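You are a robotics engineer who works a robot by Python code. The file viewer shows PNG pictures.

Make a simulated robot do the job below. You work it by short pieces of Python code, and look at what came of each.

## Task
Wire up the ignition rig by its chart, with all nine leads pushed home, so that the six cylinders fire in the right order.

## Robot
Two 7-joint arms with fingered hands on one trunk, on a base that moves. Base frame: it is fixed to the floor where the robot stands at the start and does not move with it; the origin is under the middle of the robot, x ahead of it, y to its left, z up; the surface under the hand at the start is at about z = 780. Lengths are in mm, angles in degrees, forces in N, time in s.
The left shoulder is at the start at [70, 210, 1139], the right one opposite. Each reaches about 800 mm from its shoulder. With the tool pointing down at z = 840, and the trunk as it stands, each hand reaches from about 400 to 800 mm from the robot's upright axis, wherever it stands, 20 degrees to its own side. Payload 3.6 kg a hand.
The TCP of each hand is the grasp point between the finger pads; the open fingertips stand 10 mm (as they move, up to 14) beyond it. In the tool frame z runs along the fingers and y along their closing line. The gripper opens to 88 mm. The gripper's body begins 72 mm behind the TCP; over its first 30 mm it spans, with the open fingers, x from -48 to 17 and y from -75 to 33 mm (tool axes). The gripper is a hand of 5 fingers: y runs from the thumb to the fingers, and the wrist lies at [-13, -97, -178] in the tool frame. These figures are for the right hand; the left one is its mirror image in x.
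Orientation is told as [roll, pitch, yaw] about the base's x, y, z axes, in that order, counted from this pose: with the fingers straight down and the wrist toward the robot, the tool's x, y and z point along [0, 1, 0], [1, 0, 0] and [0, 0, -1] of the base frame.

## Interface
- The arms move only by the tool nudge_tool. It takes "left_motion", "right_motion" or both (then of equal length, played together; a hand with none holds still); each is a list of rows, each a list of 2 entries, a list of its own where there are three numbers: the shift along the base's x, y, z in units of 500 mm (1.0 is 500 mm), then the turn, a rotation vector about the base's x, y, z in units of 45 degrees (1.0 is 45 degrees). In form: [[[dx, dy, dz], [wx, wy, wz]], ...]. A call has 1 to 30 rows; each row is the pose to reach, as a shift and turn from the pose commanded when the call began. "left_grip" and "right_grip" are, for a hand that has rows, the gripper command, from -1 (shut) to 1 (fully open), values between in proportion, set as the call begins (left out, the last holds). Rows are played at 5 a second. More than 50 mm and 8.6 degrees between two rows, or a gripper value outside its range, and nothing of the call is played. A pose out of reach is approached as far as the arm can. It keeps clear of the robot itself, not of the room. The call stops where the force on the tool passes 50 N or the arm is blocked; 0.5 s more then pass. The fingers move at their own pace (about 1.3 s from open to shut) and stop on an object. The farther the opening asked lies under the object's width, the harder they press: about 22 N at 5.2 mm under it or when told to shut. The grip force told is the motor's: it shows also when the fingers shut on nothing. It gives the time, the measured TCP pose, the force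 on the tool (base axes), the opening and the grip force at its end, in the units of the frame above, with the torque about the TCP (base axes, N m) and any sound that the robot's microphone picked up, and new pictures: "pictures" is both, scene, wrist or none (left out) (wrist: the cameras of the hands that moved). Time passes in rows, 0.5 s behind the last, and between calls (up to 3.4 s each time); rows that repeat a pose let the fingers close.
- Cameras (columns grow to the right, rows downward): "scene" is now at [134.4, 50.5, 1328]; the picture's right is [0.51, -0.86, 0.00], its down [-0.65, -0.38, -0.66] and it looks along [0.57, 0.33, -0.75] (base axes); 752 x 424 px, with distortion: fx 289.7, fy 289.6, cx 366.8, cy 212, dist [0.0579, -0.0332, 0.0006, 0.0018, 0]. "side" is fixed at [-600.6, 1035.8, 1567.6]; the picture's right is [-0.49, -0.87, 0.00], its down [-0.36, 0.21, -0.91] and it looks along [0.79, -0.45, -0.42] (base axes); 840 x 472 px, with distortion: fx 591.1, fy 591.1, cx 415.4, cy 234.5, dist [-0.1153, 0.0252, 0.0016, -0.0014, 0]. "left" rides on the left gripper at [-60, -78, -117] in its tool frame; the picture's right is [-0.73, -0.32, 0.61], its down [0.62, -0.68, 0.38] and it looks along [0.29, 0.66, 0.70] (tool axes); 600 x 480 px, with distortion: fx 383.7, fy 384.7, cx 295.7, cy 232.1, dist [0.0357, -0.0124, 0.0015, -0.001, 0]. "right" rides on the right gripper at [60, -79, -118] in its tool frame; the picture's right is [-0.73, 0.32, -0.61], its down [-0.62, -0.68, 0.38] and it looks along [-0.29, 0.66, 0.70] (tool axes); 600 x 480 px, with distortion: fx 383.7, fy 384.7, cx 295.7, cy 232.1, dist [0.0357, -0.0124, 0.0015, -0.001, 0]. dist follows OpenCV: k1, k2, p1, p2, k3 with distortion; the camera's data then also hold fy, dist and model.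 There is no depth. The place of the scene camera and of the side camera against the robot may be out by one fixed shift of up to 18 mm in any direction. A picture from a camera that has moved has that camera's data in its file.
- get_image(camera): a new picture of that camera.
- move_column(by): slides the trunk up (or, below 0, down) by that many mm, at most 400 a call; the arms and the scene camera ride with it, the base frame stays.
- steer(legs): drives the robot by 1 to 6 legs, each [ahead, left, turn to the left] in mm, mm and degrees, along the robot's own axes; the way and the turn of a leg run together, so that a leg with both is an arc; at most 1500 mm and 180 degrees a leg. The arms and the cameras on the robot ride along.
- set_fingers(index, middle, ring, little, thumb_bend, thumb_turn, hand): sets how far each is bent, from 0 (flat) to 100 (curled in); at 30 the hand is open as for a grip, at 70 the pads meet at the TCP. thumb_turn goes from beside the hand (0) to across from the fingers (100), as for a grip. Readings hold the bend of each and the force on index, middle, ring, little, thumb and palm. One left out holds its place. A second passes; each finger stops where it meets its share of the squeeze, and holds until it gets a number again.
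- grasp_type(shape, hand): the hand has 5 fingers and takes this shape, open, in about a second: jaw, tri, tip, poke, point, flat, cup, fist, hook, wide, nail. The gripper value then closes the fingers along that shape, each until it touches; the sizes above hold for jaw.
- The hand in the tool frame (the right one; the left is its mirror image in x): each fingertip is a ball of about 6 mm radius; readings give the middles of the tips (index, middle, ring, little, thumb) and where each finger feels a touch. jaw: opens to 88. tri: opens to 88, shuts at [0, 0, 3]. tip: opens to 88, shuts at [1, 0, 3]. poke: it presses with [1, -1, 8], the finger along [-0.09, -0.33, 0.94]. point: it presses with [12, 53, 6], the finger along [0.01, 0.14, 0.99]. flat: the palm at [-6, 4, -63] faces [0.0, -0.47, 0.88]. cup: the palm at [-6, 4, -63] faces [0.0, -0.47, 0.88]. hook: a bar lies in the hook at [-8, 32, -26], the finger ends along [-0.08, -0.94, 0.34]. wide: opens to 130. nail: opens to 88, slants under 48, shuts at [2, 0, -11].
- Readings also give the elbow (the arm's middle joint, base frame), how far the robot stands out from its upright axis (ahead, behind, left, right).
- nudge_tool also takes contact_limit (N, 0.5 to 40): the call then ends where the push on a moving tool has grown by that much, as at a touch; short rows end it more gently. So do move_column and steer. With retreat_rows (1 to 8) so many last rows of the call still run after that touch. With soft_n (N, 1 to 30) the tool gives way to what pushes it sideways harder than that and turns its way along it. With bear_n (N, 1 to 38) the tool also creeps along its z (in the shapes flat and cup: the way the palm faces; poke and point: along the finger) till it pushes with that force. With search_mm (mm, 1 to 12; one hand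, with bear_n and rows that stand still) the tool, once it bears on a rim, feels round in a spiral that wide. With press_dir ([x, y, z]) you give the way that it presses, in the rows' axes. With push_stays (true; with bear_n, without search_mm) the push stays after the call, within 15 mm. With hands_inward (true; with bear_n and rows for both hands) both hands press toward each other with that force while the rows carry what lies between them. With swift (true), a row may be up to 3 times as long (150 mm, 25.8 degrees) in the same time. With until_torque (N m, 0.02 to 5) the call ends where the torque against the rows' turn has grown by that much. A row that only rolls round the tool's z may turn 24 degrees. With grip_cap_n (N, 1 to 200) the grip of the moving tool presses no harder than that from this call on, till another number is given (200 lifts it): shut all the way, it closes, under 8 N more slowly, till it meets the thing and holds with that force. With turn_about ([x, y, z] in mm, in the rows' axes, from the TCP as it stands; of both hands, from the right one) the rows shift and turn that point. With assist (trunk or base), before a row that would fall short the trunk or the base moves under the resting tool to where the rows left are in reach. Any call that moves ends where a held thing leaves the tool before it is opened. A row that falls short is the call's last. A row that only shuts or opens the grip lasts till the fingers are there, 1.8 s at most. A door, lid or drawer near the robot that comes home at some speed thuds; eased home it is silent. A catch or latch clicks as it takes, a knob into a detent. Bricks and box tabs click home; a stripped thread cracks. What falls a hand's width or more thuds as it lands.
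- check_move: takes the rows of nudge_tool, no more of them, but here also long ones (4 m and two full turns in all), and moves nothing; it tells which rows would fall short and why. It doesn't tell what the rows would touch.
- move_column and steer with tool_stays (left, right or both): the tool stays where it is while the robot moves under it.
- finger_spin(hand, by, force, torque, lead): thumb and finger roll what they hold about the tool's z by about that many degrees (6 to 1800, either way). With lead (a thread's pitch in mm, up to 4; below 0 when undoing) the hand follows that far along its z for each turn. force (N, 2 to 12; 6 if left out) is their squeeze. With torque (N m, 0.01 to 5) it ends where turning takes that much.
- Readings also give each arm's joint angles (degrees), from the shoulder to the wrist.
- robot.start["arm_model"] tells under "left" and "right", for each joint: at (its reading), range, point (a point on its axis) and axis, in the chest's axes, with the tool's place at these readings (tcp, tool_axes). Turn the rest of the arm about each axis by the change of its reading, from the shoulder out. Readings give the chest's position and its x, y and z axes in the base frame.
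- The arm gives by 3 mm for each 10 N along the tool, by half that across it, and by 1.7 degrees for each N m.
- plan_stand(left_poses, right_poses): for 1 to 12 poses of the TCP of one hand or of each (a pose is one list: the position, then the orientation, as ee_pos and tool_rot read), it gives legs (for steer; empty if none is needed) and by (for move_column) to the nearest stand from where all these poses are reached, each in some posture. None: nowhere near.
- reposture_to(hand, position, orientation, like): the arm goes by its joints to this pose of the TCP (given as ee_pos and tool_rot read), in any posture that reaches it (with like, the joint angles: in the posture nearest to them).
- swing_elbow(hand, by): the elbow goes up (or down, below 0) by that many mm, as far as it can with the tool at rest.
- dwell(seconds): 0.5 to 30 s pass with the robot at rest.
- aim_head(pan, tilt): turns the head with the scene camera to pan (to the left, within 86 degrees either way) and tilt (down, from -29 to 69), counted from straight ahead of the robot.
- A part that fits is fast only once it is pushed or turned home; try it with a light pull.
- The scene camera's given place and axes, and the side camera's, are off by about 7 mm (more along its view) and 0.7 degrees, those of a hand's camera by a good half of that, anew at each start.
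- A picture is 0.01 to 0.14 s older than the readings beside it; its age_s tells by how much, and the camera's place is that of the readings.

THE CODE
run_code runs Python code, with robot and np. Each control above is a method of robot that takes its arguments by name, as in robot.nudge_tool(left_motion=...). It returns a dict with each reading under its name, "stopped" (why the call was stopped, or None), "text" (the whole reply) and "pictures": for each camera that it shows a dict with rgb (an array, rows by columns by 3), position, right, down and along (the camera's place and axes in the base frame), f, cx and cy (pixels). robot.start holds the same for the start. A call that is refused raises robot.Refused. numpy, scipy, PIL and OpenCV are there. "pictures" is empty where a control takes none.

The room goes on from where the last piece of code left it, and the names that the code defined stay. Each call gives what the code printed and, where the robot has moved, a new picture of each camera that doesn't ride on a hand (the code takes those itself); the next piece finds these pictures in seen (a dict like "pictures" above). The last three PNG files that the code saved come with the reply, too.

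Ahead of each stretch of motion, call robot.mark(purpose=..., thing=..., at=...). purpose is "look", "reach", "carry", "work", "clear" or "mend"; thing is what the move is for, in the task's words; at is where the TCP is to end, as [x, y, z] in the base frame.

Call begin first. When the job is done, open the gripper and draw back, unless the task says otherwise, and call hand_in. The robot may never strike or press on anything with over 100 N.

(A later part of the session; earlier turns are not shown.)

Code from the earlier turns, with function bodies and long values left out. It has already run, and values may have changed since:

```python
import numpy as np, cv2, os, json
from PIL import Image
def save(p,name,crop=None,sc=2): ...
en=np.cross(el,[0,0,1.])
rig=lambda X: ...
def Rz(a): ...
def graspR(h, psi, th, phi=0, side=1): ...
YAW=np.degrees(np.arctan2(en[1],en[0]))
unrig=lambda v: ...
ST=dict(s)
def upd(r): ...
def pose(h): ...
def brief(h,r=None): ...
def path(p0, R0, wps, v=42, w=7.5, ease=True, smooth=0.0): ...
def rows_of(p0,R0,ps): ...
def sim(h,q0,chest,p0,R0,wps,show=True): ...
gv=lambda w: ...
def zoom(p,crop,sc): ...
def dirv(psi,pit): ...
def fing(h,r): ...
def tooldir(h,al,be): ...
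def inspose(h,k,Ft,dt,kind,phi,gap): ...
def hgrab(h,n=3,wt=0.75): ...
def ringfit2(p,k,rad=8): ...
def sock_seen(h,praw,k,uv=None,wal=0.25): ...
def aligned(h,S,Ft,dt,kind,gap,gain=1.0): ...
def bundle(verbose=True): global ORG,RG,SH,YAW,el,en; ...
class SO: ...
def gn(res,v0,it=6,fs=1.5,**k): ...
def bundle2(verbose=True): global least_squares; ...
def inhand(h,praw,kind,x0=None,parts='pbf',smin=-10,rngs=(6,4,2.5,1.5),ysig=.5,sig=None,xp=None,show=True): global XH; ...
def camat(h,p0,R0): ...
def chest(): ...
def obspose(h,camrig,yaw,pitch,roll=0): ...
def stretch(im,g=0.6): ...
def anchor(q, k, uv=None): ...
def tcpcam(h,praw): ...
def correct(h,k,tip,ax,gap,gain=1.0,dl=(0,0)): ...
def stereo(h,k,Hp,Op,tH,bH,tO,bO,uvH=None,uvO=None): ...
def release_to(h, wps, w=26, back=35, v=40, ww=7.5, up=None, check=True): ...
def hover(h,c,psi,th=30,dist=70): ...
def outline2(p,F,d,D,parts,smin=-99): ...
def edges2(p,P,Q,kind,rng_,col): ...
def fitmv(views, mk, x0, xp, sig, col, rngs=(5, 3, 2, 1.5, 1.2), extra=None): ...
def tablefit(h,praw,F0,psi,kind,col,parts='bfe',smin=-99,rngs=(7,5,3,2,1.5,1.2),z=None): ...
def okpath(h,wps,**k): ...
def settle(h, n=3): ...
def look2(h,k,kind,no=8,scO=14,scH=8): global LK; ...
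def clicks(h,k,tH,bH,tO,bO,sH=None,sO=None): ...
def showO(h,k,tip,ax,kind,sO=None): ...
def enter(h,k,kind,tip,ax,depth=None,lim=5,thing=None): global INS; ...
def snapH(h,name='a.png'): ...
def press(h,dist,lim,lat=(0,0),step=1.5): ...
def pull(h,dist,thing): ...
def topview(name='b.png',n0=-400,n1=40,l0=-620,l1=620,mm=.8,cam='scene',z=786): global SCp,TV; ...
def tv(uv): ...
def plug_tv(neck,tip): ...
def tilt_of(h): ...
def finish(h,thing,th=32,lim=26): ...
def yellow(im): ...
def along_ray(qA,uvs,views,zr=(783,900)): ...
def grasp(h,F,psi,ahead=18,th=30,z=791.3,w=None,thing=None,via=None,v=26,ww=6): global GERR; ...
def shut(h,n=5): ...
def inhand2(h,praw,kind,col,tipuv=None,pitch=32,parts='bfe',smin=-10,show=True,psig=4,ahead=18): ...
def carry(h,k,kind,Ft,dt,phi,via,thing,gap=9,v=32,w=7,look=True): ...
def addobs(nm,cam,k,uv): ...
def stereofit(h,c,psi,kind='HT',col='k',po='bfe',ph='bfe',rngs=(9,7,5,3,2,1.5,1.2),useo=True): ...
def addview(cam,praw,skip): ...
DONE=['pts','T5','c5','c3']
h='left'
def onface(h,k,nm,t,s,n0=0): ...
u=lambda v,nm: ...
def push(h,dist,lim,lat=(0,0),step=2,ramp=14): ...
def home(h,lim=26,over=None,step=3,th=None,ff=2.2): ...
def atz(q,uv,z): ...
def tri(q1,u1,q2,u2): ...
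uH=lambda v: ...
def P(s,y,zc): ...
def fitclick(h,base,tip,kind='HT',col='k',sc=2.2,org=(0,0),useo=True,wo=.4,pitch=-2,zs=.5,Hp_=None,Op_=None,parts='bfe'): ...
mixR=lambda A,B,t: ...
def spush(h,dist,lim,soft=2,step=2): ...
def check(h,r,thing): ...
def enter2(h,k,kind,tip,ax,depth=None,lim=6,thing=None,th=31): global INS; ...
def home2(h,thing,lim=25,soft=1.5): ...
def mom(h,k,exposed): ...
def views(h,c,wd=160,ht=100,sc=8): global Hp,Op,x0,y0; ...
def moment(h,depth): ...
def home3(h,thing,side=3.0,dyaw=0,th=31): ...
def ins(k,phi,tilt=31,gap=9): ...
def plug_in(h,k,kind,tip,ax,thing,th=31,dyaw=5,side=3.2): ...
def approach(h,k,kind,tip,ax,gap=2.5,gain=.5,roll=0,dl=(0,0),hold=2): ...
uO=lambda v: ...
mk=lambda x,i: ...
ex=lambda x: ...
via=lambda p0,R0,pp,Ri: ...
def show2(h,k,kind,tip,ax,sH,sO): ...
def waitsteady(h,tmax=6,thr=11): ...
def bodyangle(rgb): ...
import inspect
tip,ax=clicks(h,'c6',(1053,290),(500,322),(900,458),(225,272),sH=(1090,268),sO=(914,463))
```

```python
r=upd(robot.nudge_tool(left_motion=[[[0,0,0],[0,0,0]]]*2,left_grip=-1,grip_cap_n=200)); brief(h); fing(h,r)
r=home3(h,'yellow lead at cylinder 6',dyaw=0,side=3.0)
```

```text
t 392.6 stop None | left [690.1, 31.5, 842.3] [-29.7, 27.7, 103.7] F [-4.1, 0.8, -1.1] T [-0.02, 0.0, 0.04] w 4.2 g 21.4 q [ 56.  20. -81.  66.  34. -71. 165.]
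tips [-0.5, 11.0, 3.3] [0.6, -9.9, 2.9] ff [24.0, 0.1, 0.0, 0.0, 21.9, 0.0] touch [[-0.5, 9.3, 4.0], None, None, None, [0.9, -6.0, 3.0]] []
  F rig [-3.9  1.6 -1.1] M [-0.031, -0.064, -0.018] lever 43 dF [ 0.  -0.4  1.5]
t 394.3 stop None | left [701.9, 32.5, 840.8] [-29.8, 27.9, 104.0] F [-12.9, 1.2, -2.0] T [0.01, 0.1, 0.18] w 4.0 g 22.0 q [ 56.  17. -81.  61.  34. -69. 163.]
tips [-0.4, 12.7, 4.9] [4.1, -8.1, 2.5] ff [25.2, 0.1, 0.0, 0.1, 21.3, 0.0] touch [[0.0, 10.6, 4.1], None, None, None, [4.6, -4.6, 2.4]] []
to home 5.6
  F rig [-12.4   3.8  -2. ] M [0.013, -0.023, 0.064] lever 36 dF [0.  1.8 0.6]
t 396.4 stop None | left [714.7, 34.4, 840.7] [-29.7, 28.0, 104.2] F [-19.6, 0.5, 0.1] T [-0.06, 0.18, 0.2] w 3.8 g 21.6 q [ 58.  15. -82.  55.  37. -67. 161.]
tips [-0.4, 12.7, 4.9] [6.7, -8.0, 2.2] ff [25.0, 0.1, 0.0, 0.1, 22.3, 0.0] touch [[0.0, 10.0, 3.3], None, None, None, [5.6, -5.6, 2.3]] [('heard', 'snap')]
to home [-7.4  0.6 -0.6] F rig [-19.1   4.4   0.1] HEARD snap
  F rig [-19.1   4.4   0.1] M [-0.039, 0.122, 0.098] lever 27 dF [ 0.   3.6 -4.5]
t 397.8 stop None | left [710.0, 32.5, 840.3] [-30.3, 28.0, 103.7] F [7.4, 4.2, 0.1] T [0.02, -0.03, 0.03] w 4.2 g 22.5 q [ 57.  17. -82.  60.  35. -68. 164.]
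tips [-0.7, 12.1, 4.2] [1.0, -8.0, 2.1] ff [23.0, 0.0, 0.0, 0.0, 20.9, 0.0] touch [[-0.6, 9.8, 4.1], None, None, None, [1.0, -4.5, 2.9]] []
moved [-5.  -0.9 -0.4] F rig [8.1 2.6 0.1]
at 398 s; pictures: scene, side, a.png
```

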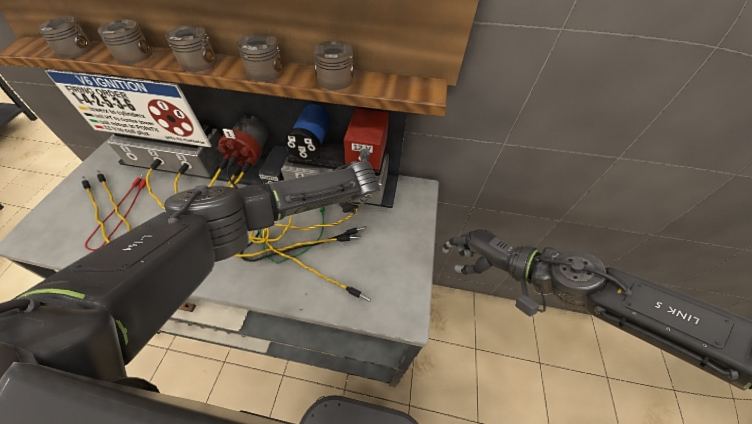

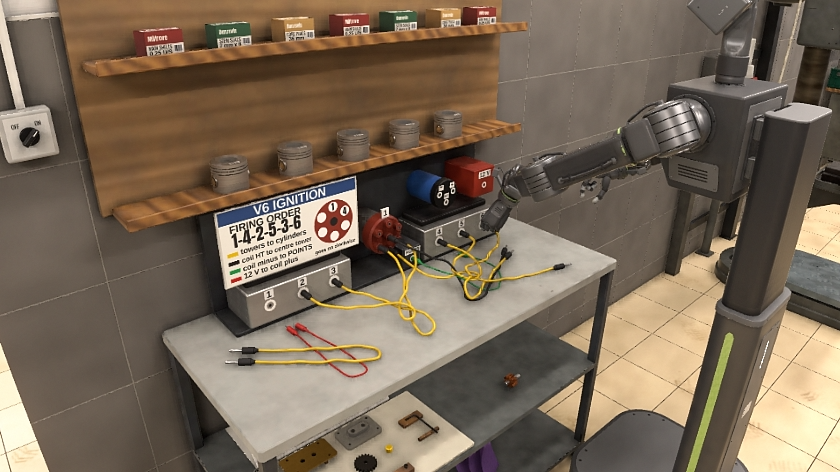

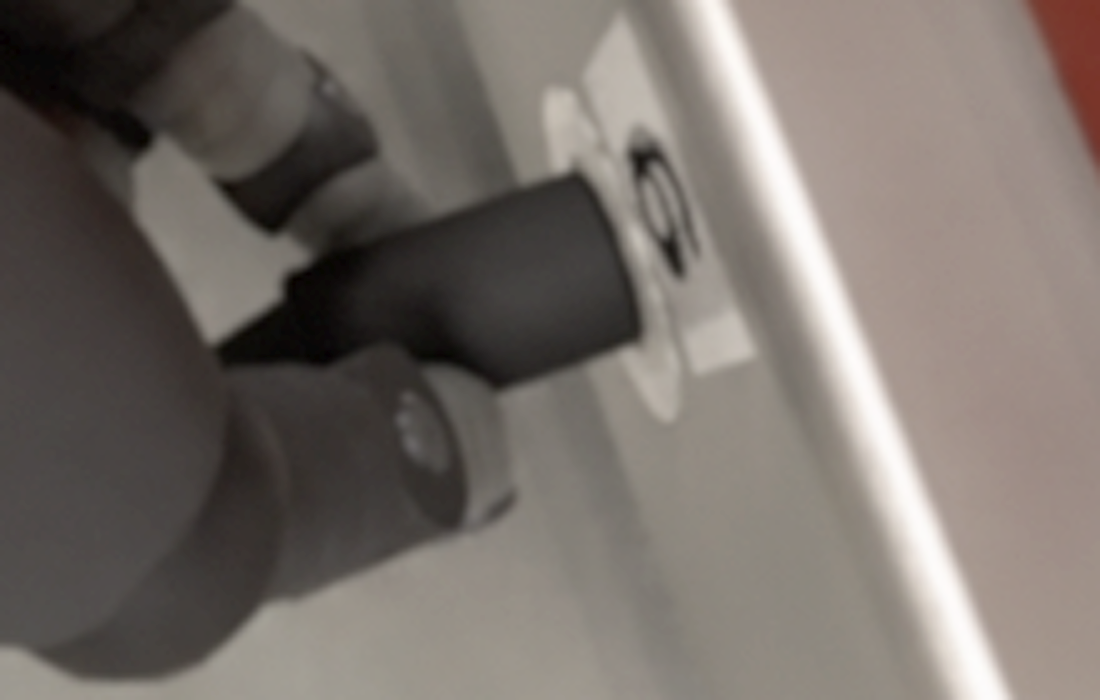

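```python
DONE.append('c6')
topview('b.png',-380,20,-560,40,.4)
Op=hgrab('right',6); save(Op['rgb'],'a.png',sc=2.2)
Sd=robot.get_image(camera='side')['pictures']['side']
Image.fromarray(zoom(Sd,(350,180,600,340),6)).save('c.png')
```

```text
at 398 s; pictures: b.png, a.png, c.png
```

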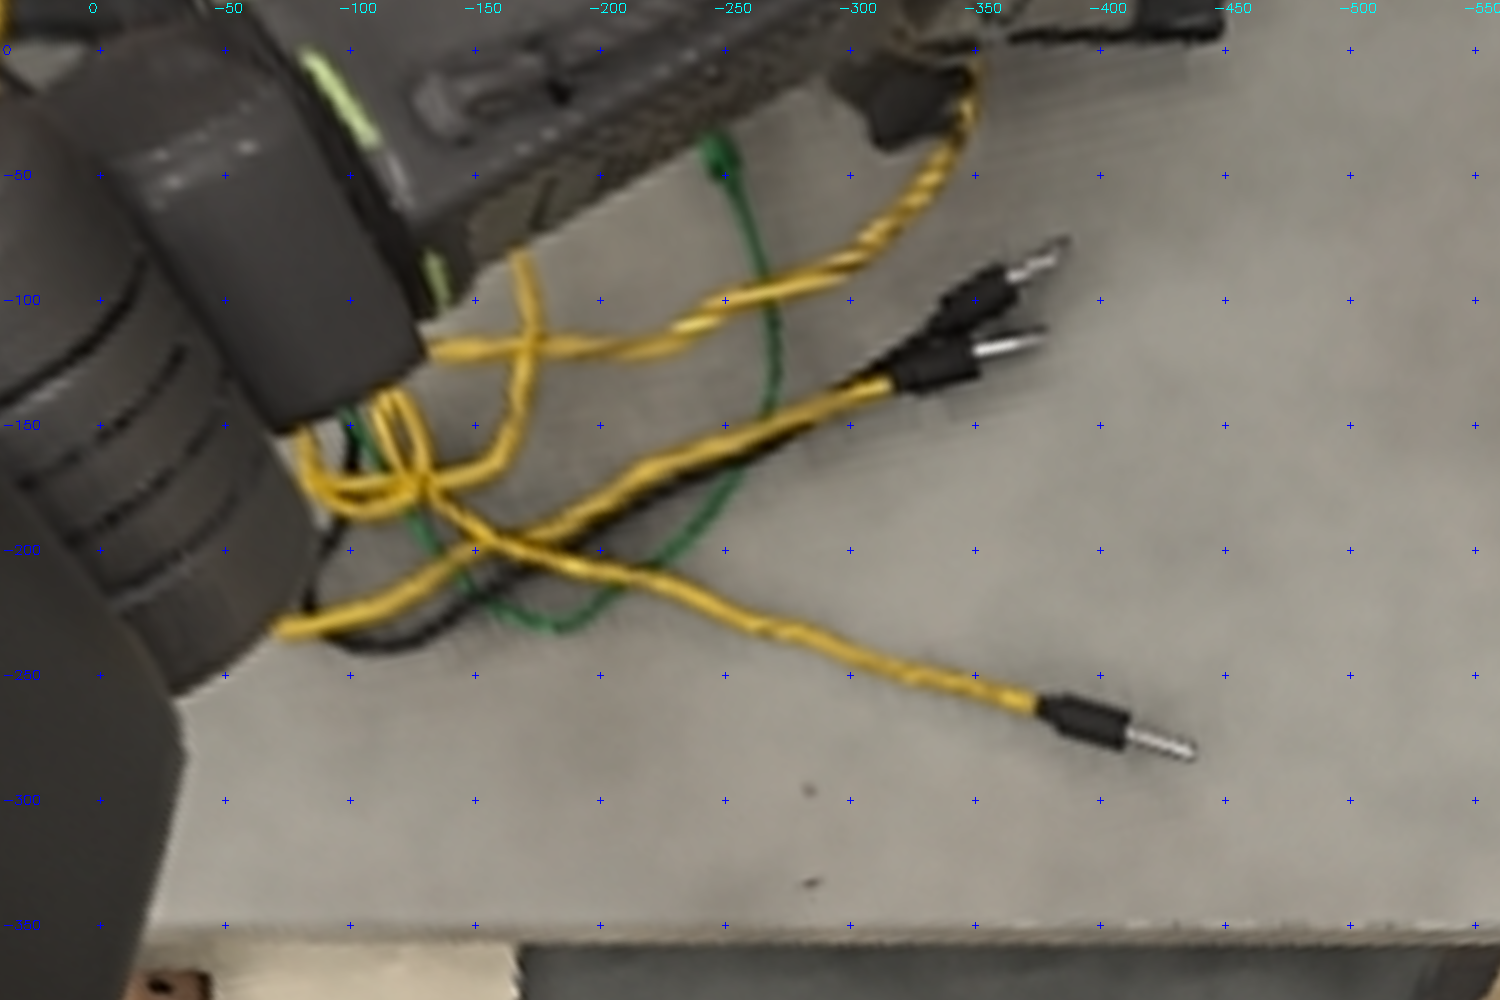

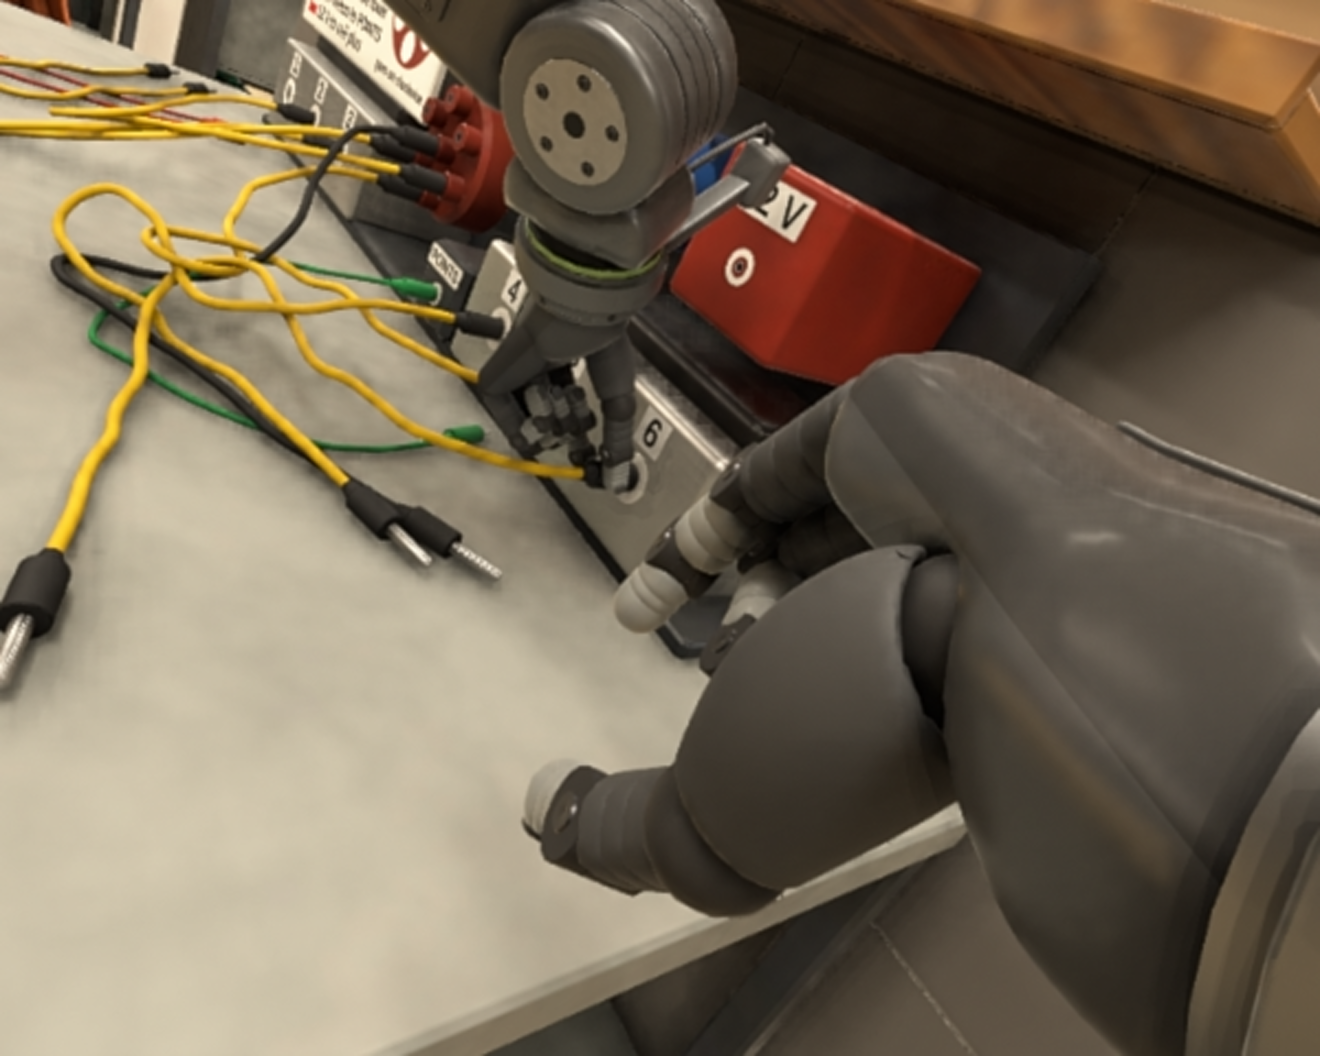

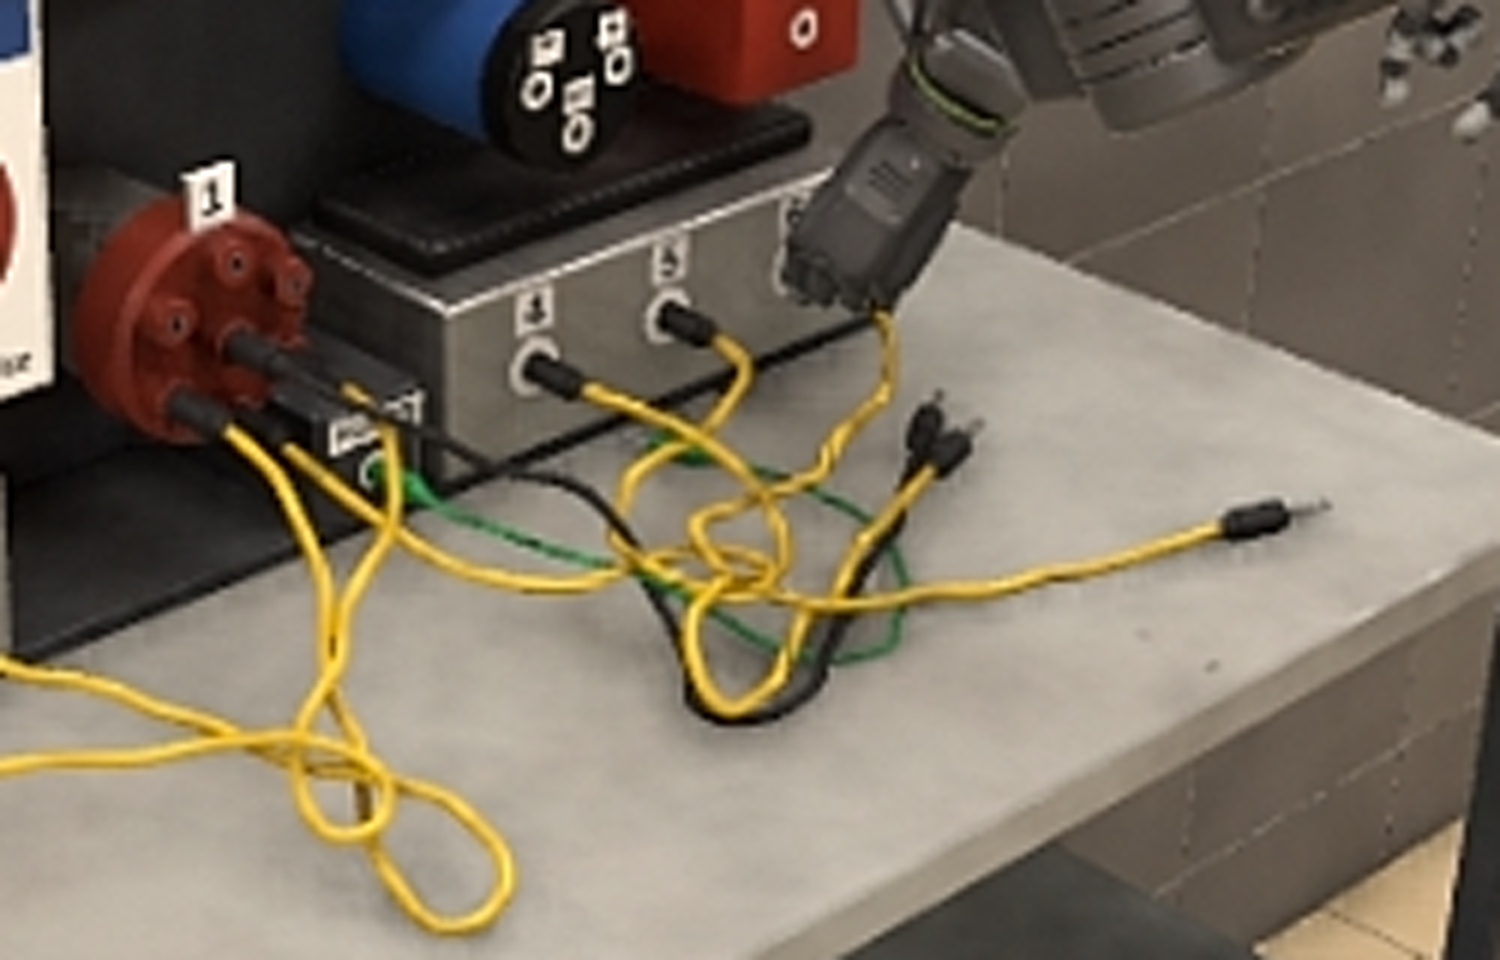

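```python
c,psi=plug_tv((1037,705),(1195,753))
p0,R0=pose(h); hv=hover(h,c,psi,th=26,dist=70)
q0=ST['left_joint angles']
wps=[(p0-35*R0[:,2],R0),(unrig([-130,-375,890]),mixR(R0,hv[1],.35)),hv]
q=sim(h,q0,chest(),p0,R0,wps)
Rg=hv[1]; pg=c+[0,0,3]
Ft=np.array([-.5,0,2.6])+19*tooldir(h,26,0); dt=tooldir(h,26,0)
pp,Ri=inspose(h,'T6',Ft,dt,'HT',12,11)
q=sim(h,q,chest(),hv[0],hv[1],[(pg,Rg),(pg+[0,0,60],Rg),(unrig([-250,-250,930]),mixR(Rg,Ri,.4)),(unrig([-200,-60,950]),mixR(Rg,Ri,.85)),(pp-20*en,Ri),(pp,Ri),(pp+50*en,Ri)])
```

```text
plug rig [-268.4 -395.9  788. ] psi rig -107 len 66
[ -37.4 -348.7  867. ] err 0.0 worst 0.0 margin 2 [ 45.  19. -59.  72.  21. -79. 154.] elbow [ 291.  286. -198.]
[-130. -375.  890.] err 0.0 worst 15.5 margin 2 [  9.   2. -18. 104. -10. -79.  95.] elbow [ 142.  212. -299.]
[-259.5 -366.5  850.9] err 0.0 worst 0.0 margin 30 [ 17.  52. -56. 114.  35. -35.  50.] elbow [ 146.  436. -192.]
[-268.4 -395.9  791. ] err 0.0 worst 0.0 margin 40 [ 13.  43. -57. 104.  28. -31.  48.] elbow [ 140.  399. -231.]
[-268.4 -395.9  851. ] err 0.0 worst 0.0 margin 29 [ 15.  47. -55. 115.  30. -40.  52.] elbow [ 143.  418. -213.]
[-250. -250.  930.] err 0.0 worst 0.0 margin 13 [ -3.  67. -30. 131.  21. -50.  94.] elbow [  87.  486. -132.]
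[-200.  -60.  950.] err 0.0 worst 0.0 margin 8 [  3.  74. -24. 117.  30. -73. 133.] elbow [101. 500. -94.]
[-81.6  33.3 925.8] err 0.0 worst 0.0 margin 15 [ 41.  59. -48.  74.  36. -66. 119.] elbow [ 199.  460. -120.]
[-61.6  33.3 925.8] err 0.0 worst 0.0 margin 17 [ 46.  56. -52.  68.  37. -64. 117.] elbow [ 219.  449. -119.]
[-11.6  33.3 925.8] err 0.0 worst 0.0 margin 21 [ 56.  45. -56.  48.  38. -60. 109.] elbow [ 272.  408. -116.]
at 398 s; pictures: none, as the robot has not moved
```

```python
def relrows(h,wps,back=35,v=40,ww=7.5,up=None):
    p0,R0=pose(h); d=-R0[:,2]*back if up is None else up
    ps=[(p0,R0)]*2+[(p0+d*.2,R0)]+path(p0+d*.2,R0,[(p0+d,R0)]+list(wps),v=v,w=ww,smooth=.7)
    return rows_of(p0,R0,ps)
for via in [[(unrig([-110,-355,875]),graspR(h,YAW-40,30,-28))],[(unrig([-120,-355,870]),graspR(h,YAW-50,30,-22))],[]]:
    rows=relrows(h,via+[hv]); print(len(rows),robot.check_move(left_motion=rows[:30])['text'][:200])
    sim(h,q0,chest(),p0,R0,[(p0-35*R0[:,2],R0)]+via+[hv])
```

```text
21 every row is in reach
left fingertips at the last pose, as now bent (base frame): [[483.0, -25.0, 848.0], [472.0, 7.0, 892.0], [471.0, 22.0, 892.0], [471.0, 33.0, 891.0], [463.0, -20.0, 849.0]]
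[ -37.4 -348.7  867. ] err 0.0 worst 0.0 margin 2 [ 45.  19. -59.  72.  21. -79. 154.] elbow [ 291.  286. -198.]
[-110. -355.  875.] err 0.0 worst 0.0 margin 16 [ 41.  37. -63.  93.  36. -65. 119.] elbow [ 251.  373. -185.]
[-259.5 -366.5  850.9] err 0.0 worst 0.0 margin 30 [ 24.  54. -64. 114.  32. -33.  56.] elbow [ 161.  442. -178.]
21 every row is in reach
left fingertips at the last pose, as now bent (base frame): [[483.0, -25.0, 848.0], [472.0, 7.0, 892.0], [471.0, 22.0, 892.0], [471.0, 33.0, 891.0], [463.0, -20.0, 849.0]]
[ -37.4 -348.7  867. ] err 0.0 worst 0.0 margin 2 [ 45.  19. -59.  72.  21. -79. 154.] elbow [ 291.  286. -198.]
[-120. -355.  870.] err 0.0 worst 0.0 margin 19 [ 39.  38. -62.  96.  32. -62. 110.] elbow [ 240.  378. -191.]
[-259.5 -366.5  850.9] err 0.0 worst 0.0 margin 30 [ 24.  54. -64. 114.  32. -33.  56.] elbow [ 161.  442. -178.]
21 every row is in reach
left fingertips at the last pose, as now bent (base frame): [[483.0, -25.0, 848.0], [472.0, 7.0, 892.0], [471.0, 22.0, 892.0], [471.0, 33.0, 891.0], [463.0, -20.0, 849.0]]
[ -37.4 -348.7  867. ] err 0.0 worst 0.0 margin 2 [ 45.  19. -59.  72.  21. -79. 154.] elbow [ 291.  286. -198.]
[-259.5 -366.5  850.9] err 0.0 worst 0.0 margin 30 [ 18.  52. -57. 114.  35. -35.  50.] elbow [ 146.  436. -192.]
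at 398 s; pictures: scene, side
```

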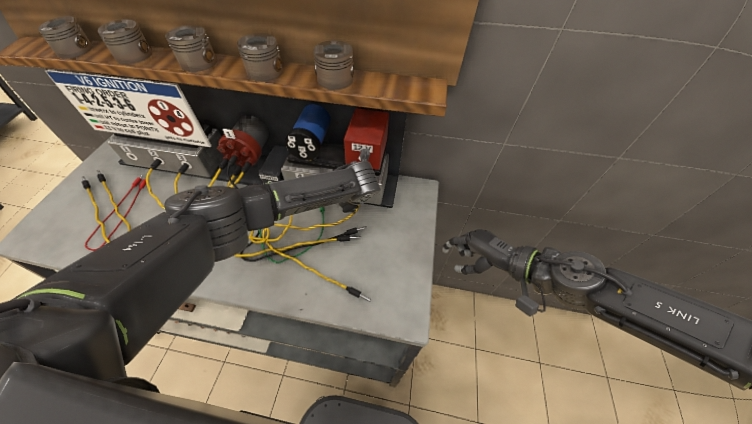

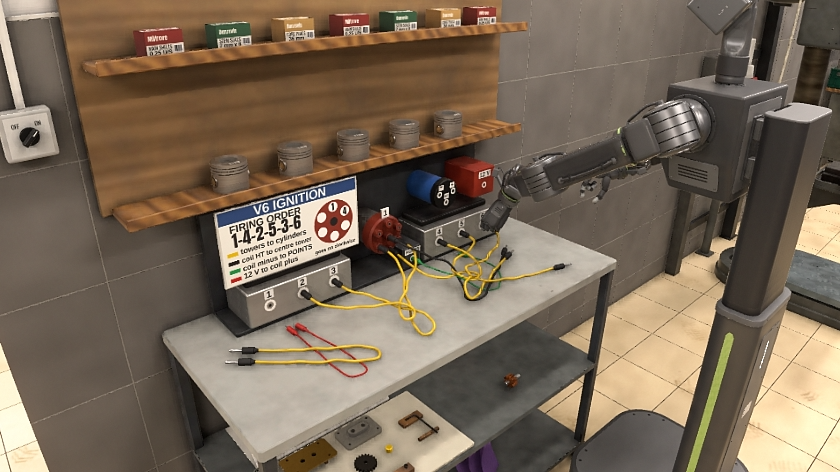

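```python
robot.mark(purpose='reach',thing='free plug of the yellow lead from cylinder 6',at=hv[0].tolist())
r=release_to(h,[(unrig([-110,-355,875]),graspR(h,YAW-40,30,-28)),hv],w=26)
views(h,c)
topview('c.png',-380,20,-560,40,.4)
```

```text
t 403.8 stop None | left [470.9, -20.4, 852.3] [-25.8, 0.2, -5.3] F [1.4, 0.4, 0.3] T [0.03, 0.01, 0.01] w 27.8 g 0.0 q [  55.   56. -104.  114.   10.  -26.   94.]
at 404 s; pictures: scene, side, a.png, b.png, c.png
```

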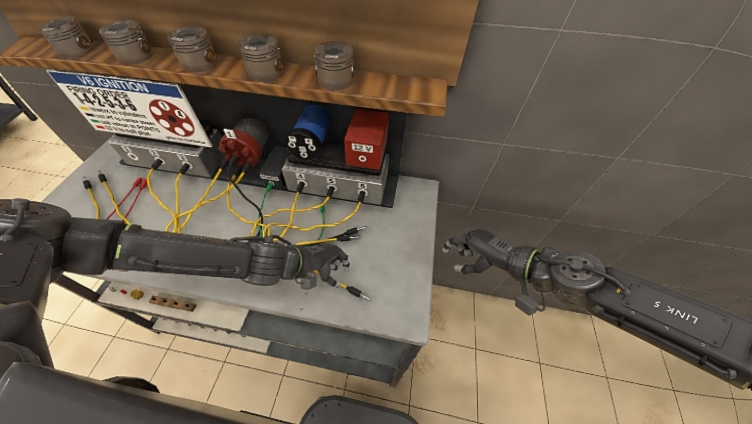

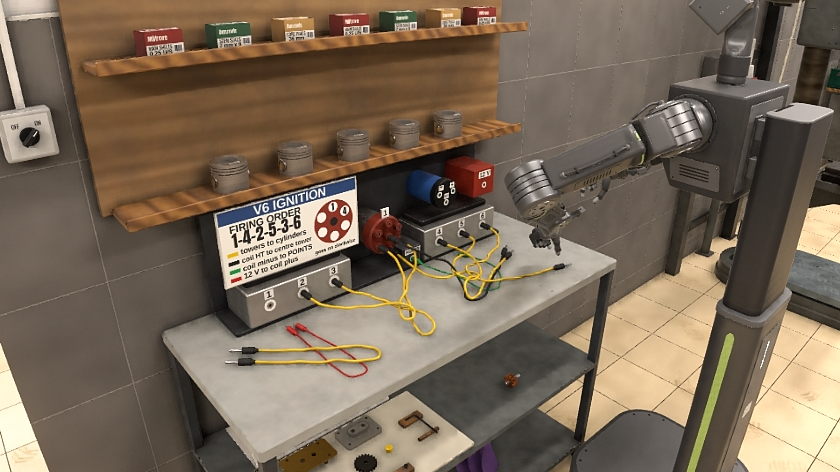

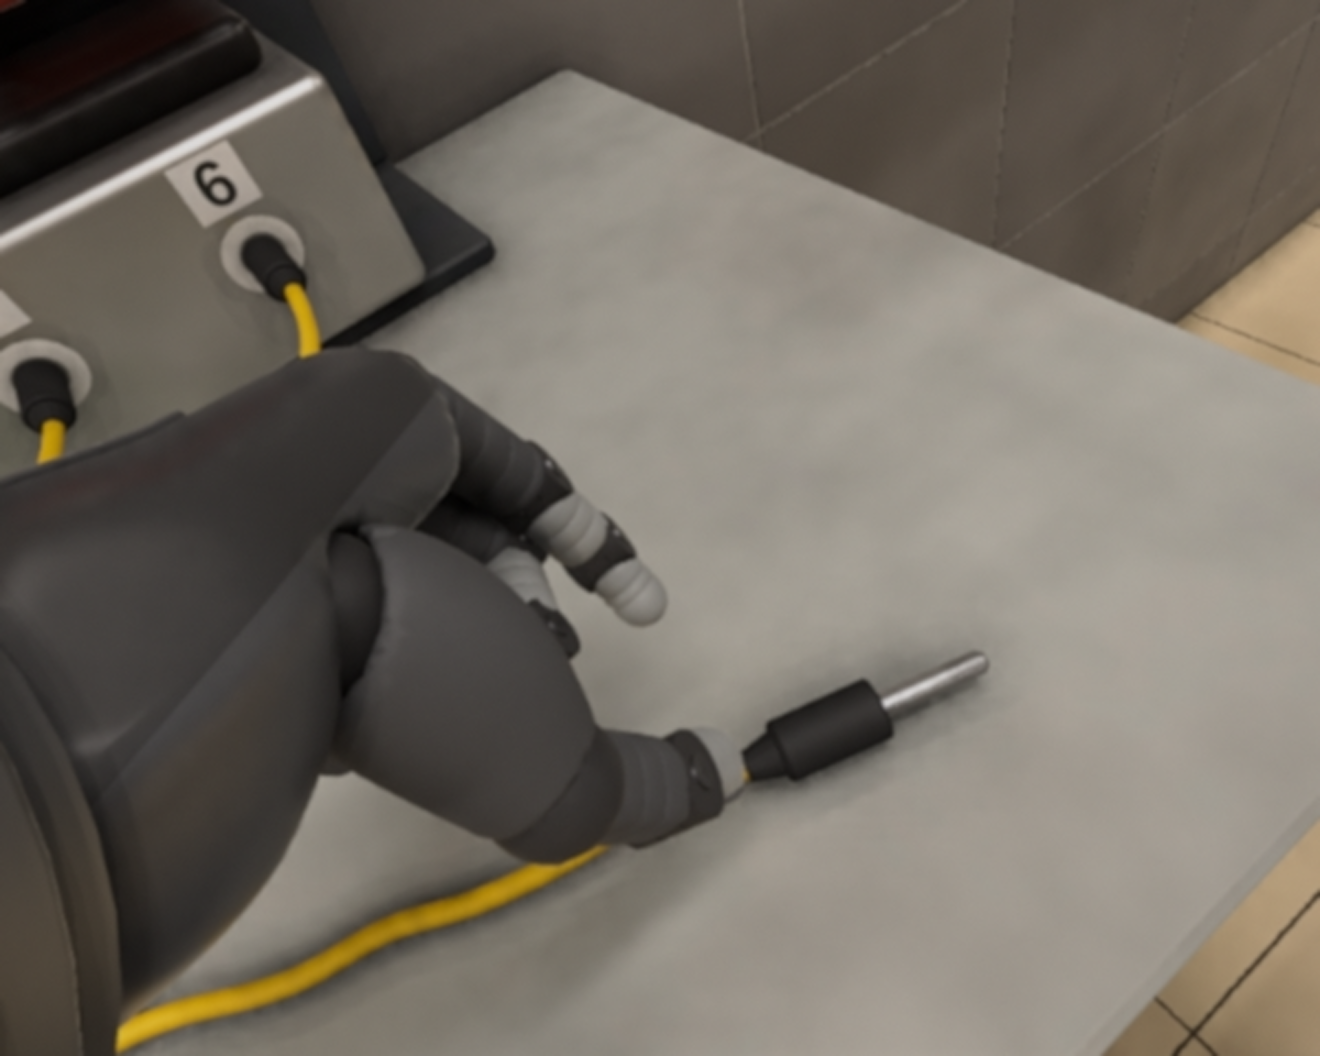

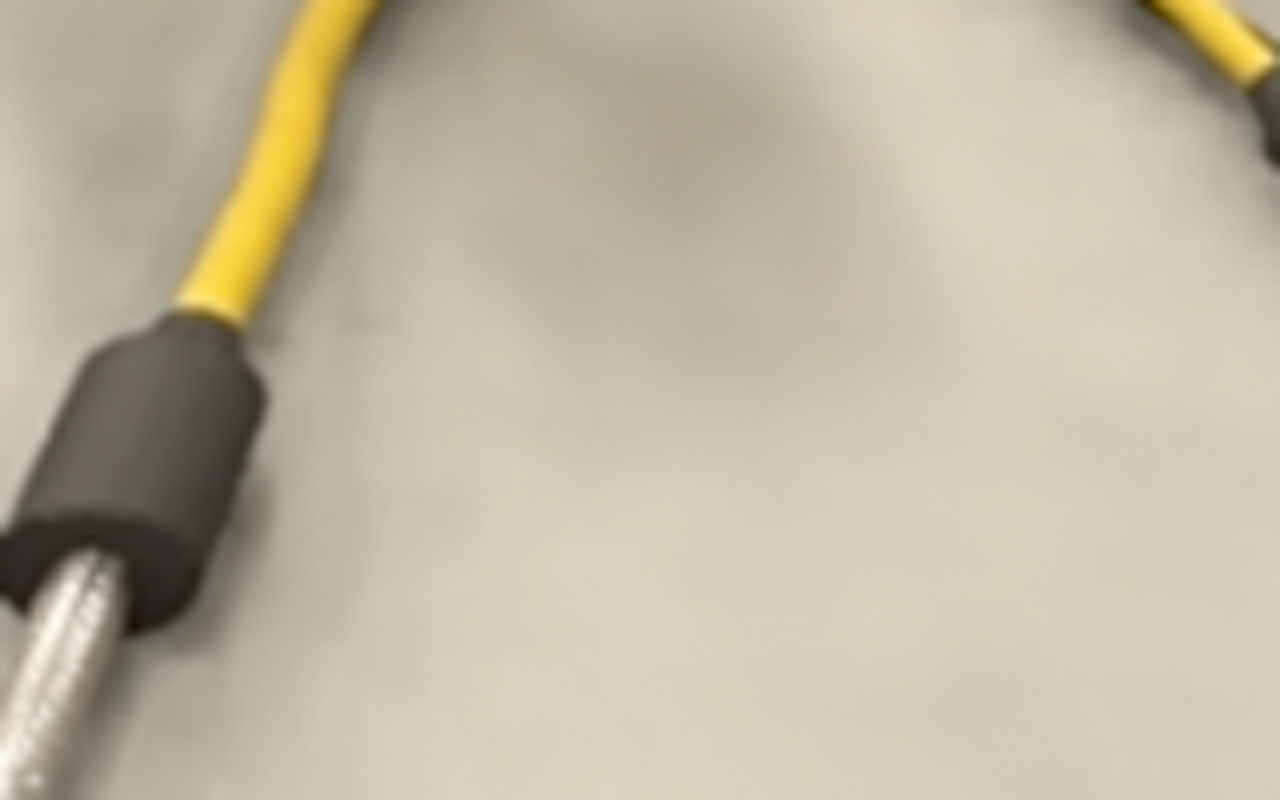

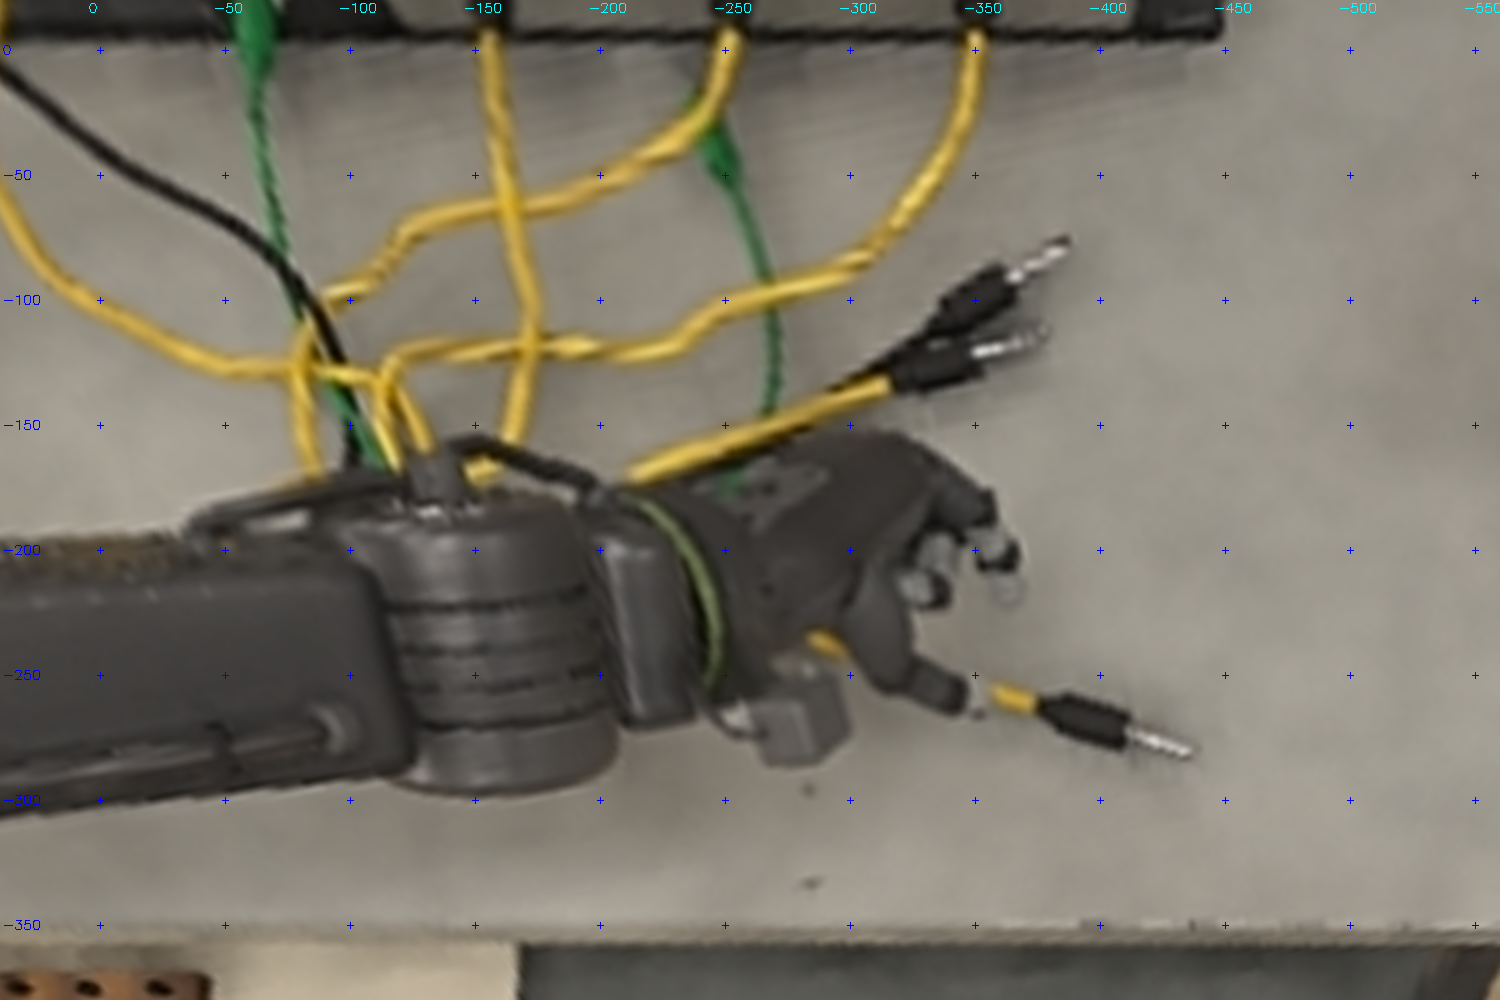

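```python
x=fitclick(h,(882,706),(988,659),'HT','k',useo=False)
F=x[:3]; psi=x[3]; print(rig(F),psi-YAW)
```

```text
plug front [-273.3 -410.4  787.2] psi rig -106.3 pitch -0.3 rms 0.15
[-273.3 -410.4  787.2] -106.33722867578975
at 404 s; pictures: a.png
```

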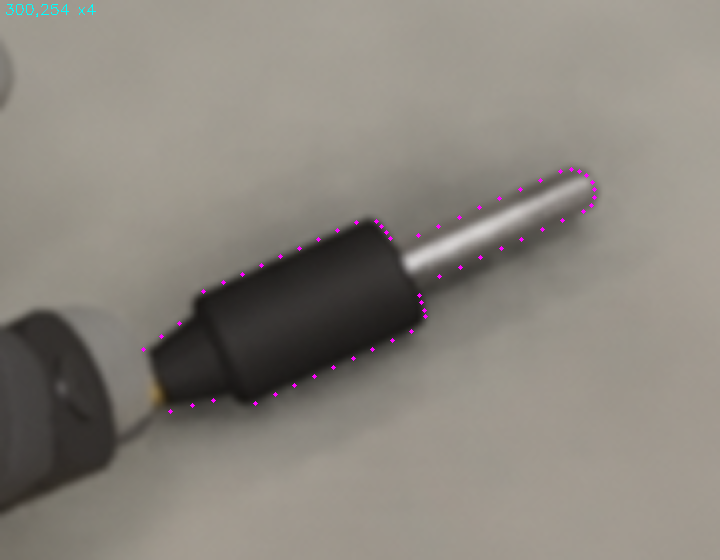

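```python
TH=24
tg=grasp(h,F,psi,ahead=19,th=TH,z=791.3,thing='free plug of the yellow lead from cylinder 6')
shut(h,5)
Hp=settle(h)
Ft,dt,im=inhand2(h,Hp,'HT','k',psig=2,ahead=19,pitch=TH)
Image.fromarray(im).save('a.png') if isinstance(im,np.ndarray) else im.save('a.png')
```

```text
t 405.8 stop None | left [472.3, -44.9, 789.5] [-24.4, -0.3, -4.8] F [0.4, 0.1, 0.9] T [-0.02, 0.03, -0.02] w 27.8 g 0.1 q [  46.   48. -100.  104.   -1.  -27.  100.]
tips [-0.3, 19.2, 3.2] [0.2, -18.6, 2.3] ff [0.1, 0.1, 0.0, 0.0, 0.7, 0.1] touch [None, None, None, None, [5.2, -21.0, 8.9]] []
err [-0.2 -0.1  1.8]
t 407.3 stop None | left [472.6, -45.8, 792.8] [-24.4, -0.3, -4.8] F [-0.1, -0.2, -0.2] T [-0.01, 0.01, 0.03] w 11.0 g 22.6 q [  46.   48. -101.  104.   -0.  -27.  100.]
tips [0.0, 10.1, 3.8] [0.2, -10.9, 1.5] ff [18.4, 0.1, 0.0, 0.0, 18.7, 0.0] touch [[-1.2, 7.6, 2.9], None, None, None, [0.2, -6.6, 2.4]] []
in hand: ahead,y,up,pitch,yaw [18.2  1.1 -3.7 24.7 -2.4] score 24.0 rms 0.20 sd [0.1 0.4 0.6 1.6 1.2] tip [-42.7  -0.9  26.1]
at 407 s; pictures: scene, side, a.png
```

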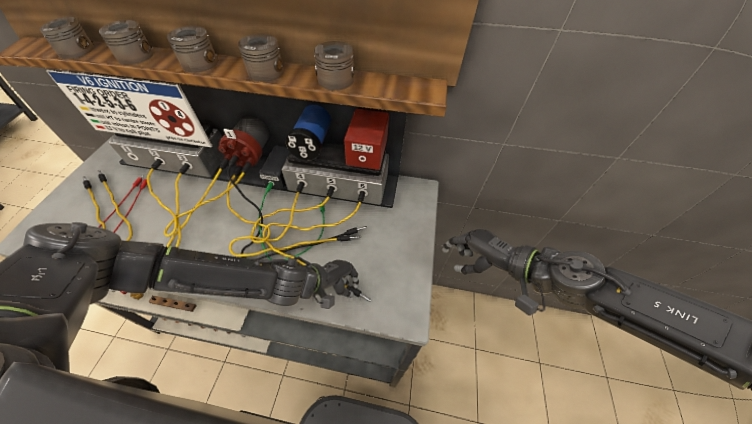

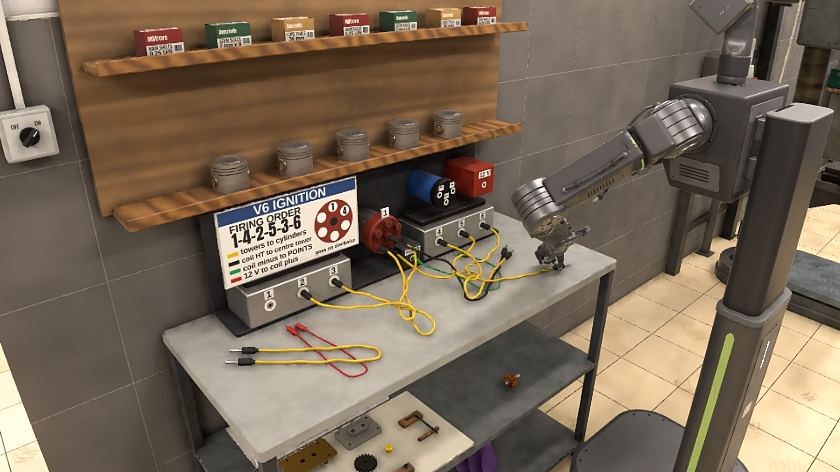

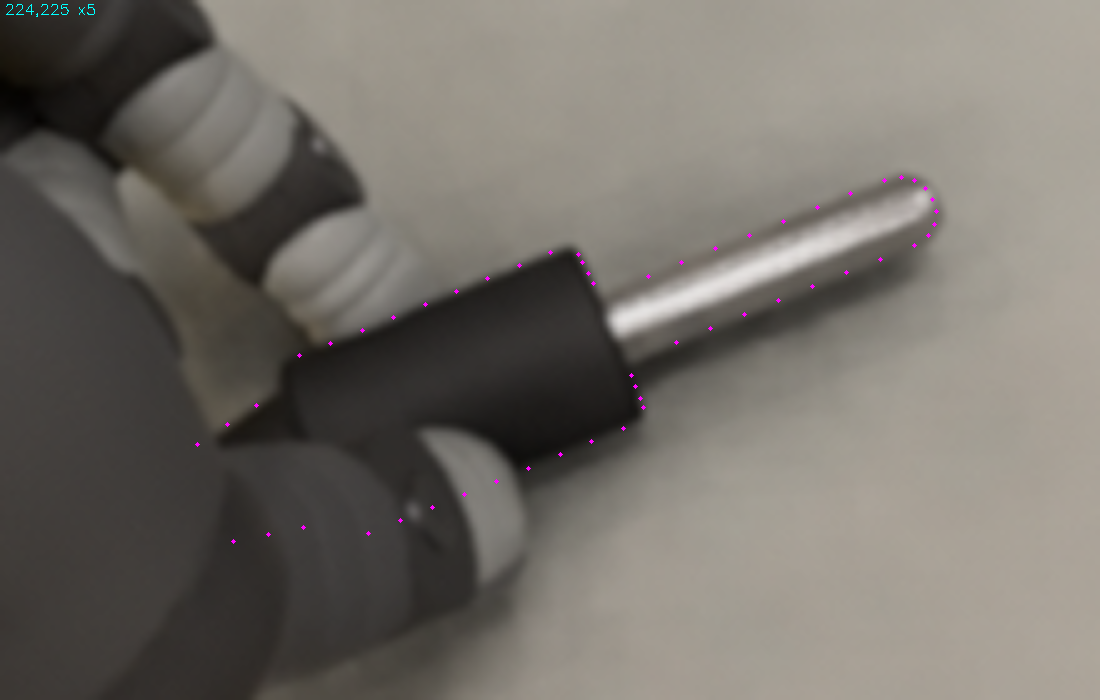

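```python
p0,R0=pose(h); tgt=p0+[0,0,-2.3]-0.8*dirv(psi,0)
robot.mark(purpose='mend',thing='free plug of the yellow lead from cylinder 6',at=tgt.tolist())
r=upd(robot.nudge_tool(left_motion=rows_of(p0,R0,[(p0,R0),(tgt,R0),(tgt,R0)]),left_grip=gv(22))); brief(h); fing(h,r)
GERR=np.zeros(3); shut(h,4)
Hp=settle(h)
Ft,dt,im=inhand2(h,Hp,'HT','k',psig=2,ahead=19,pitch=TH)
Image.fromarray(im).save('a.png') if isinstance(im,np.ndarray) else im.save('a.png')
```

```text
t 409.0 stop None | left [472.2, -45.3, 790.3] [-24.4, -0.3, -4.8] F [-0.5, -0.3, -0.4] T [0.03, 0.01, -0.01] w 23.1 g 0.1 q [  46.   48. -100.  104.   -1.  -27.  100.]
tips [-0.2, 16.2, 3.5] [-0.2, -17.7, 2.7] ff [0.0, 0.0, 0.1, 0.0, 0.1, 0.0] touch None []
t 410.7 stop None | left [472.1, -45.4, 790.2] [-24.4, -0.3, -4.8] F [-0.8, 0.3, 0.2] T [-0.01, 0.02, 0.03] w 11.0 g 21.6 q [  46.   48. -100.  104.   -1.  -27.  100.]
tips [-0.9, 10.4, 2.6] [-0.3, -11.5, 2.7] ff [19.0, 0.0, 0.1, 0.0, 19.0, 0.0] touch [[-0.6, 7.1, 3.1], None, None, None, [0.1, -8.1, 1.3]] []
in hand: ahead,y,up,pitch,yaw [18.9 -0.1 -1.6 24.8 -3.6] score 23.4 rms 0.09 sd [0.1 0.4 0.6 1.6 1.2] tip [-44.2  -3.2  24.5]
at 411 s; pictures: scene, side, a.png
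```

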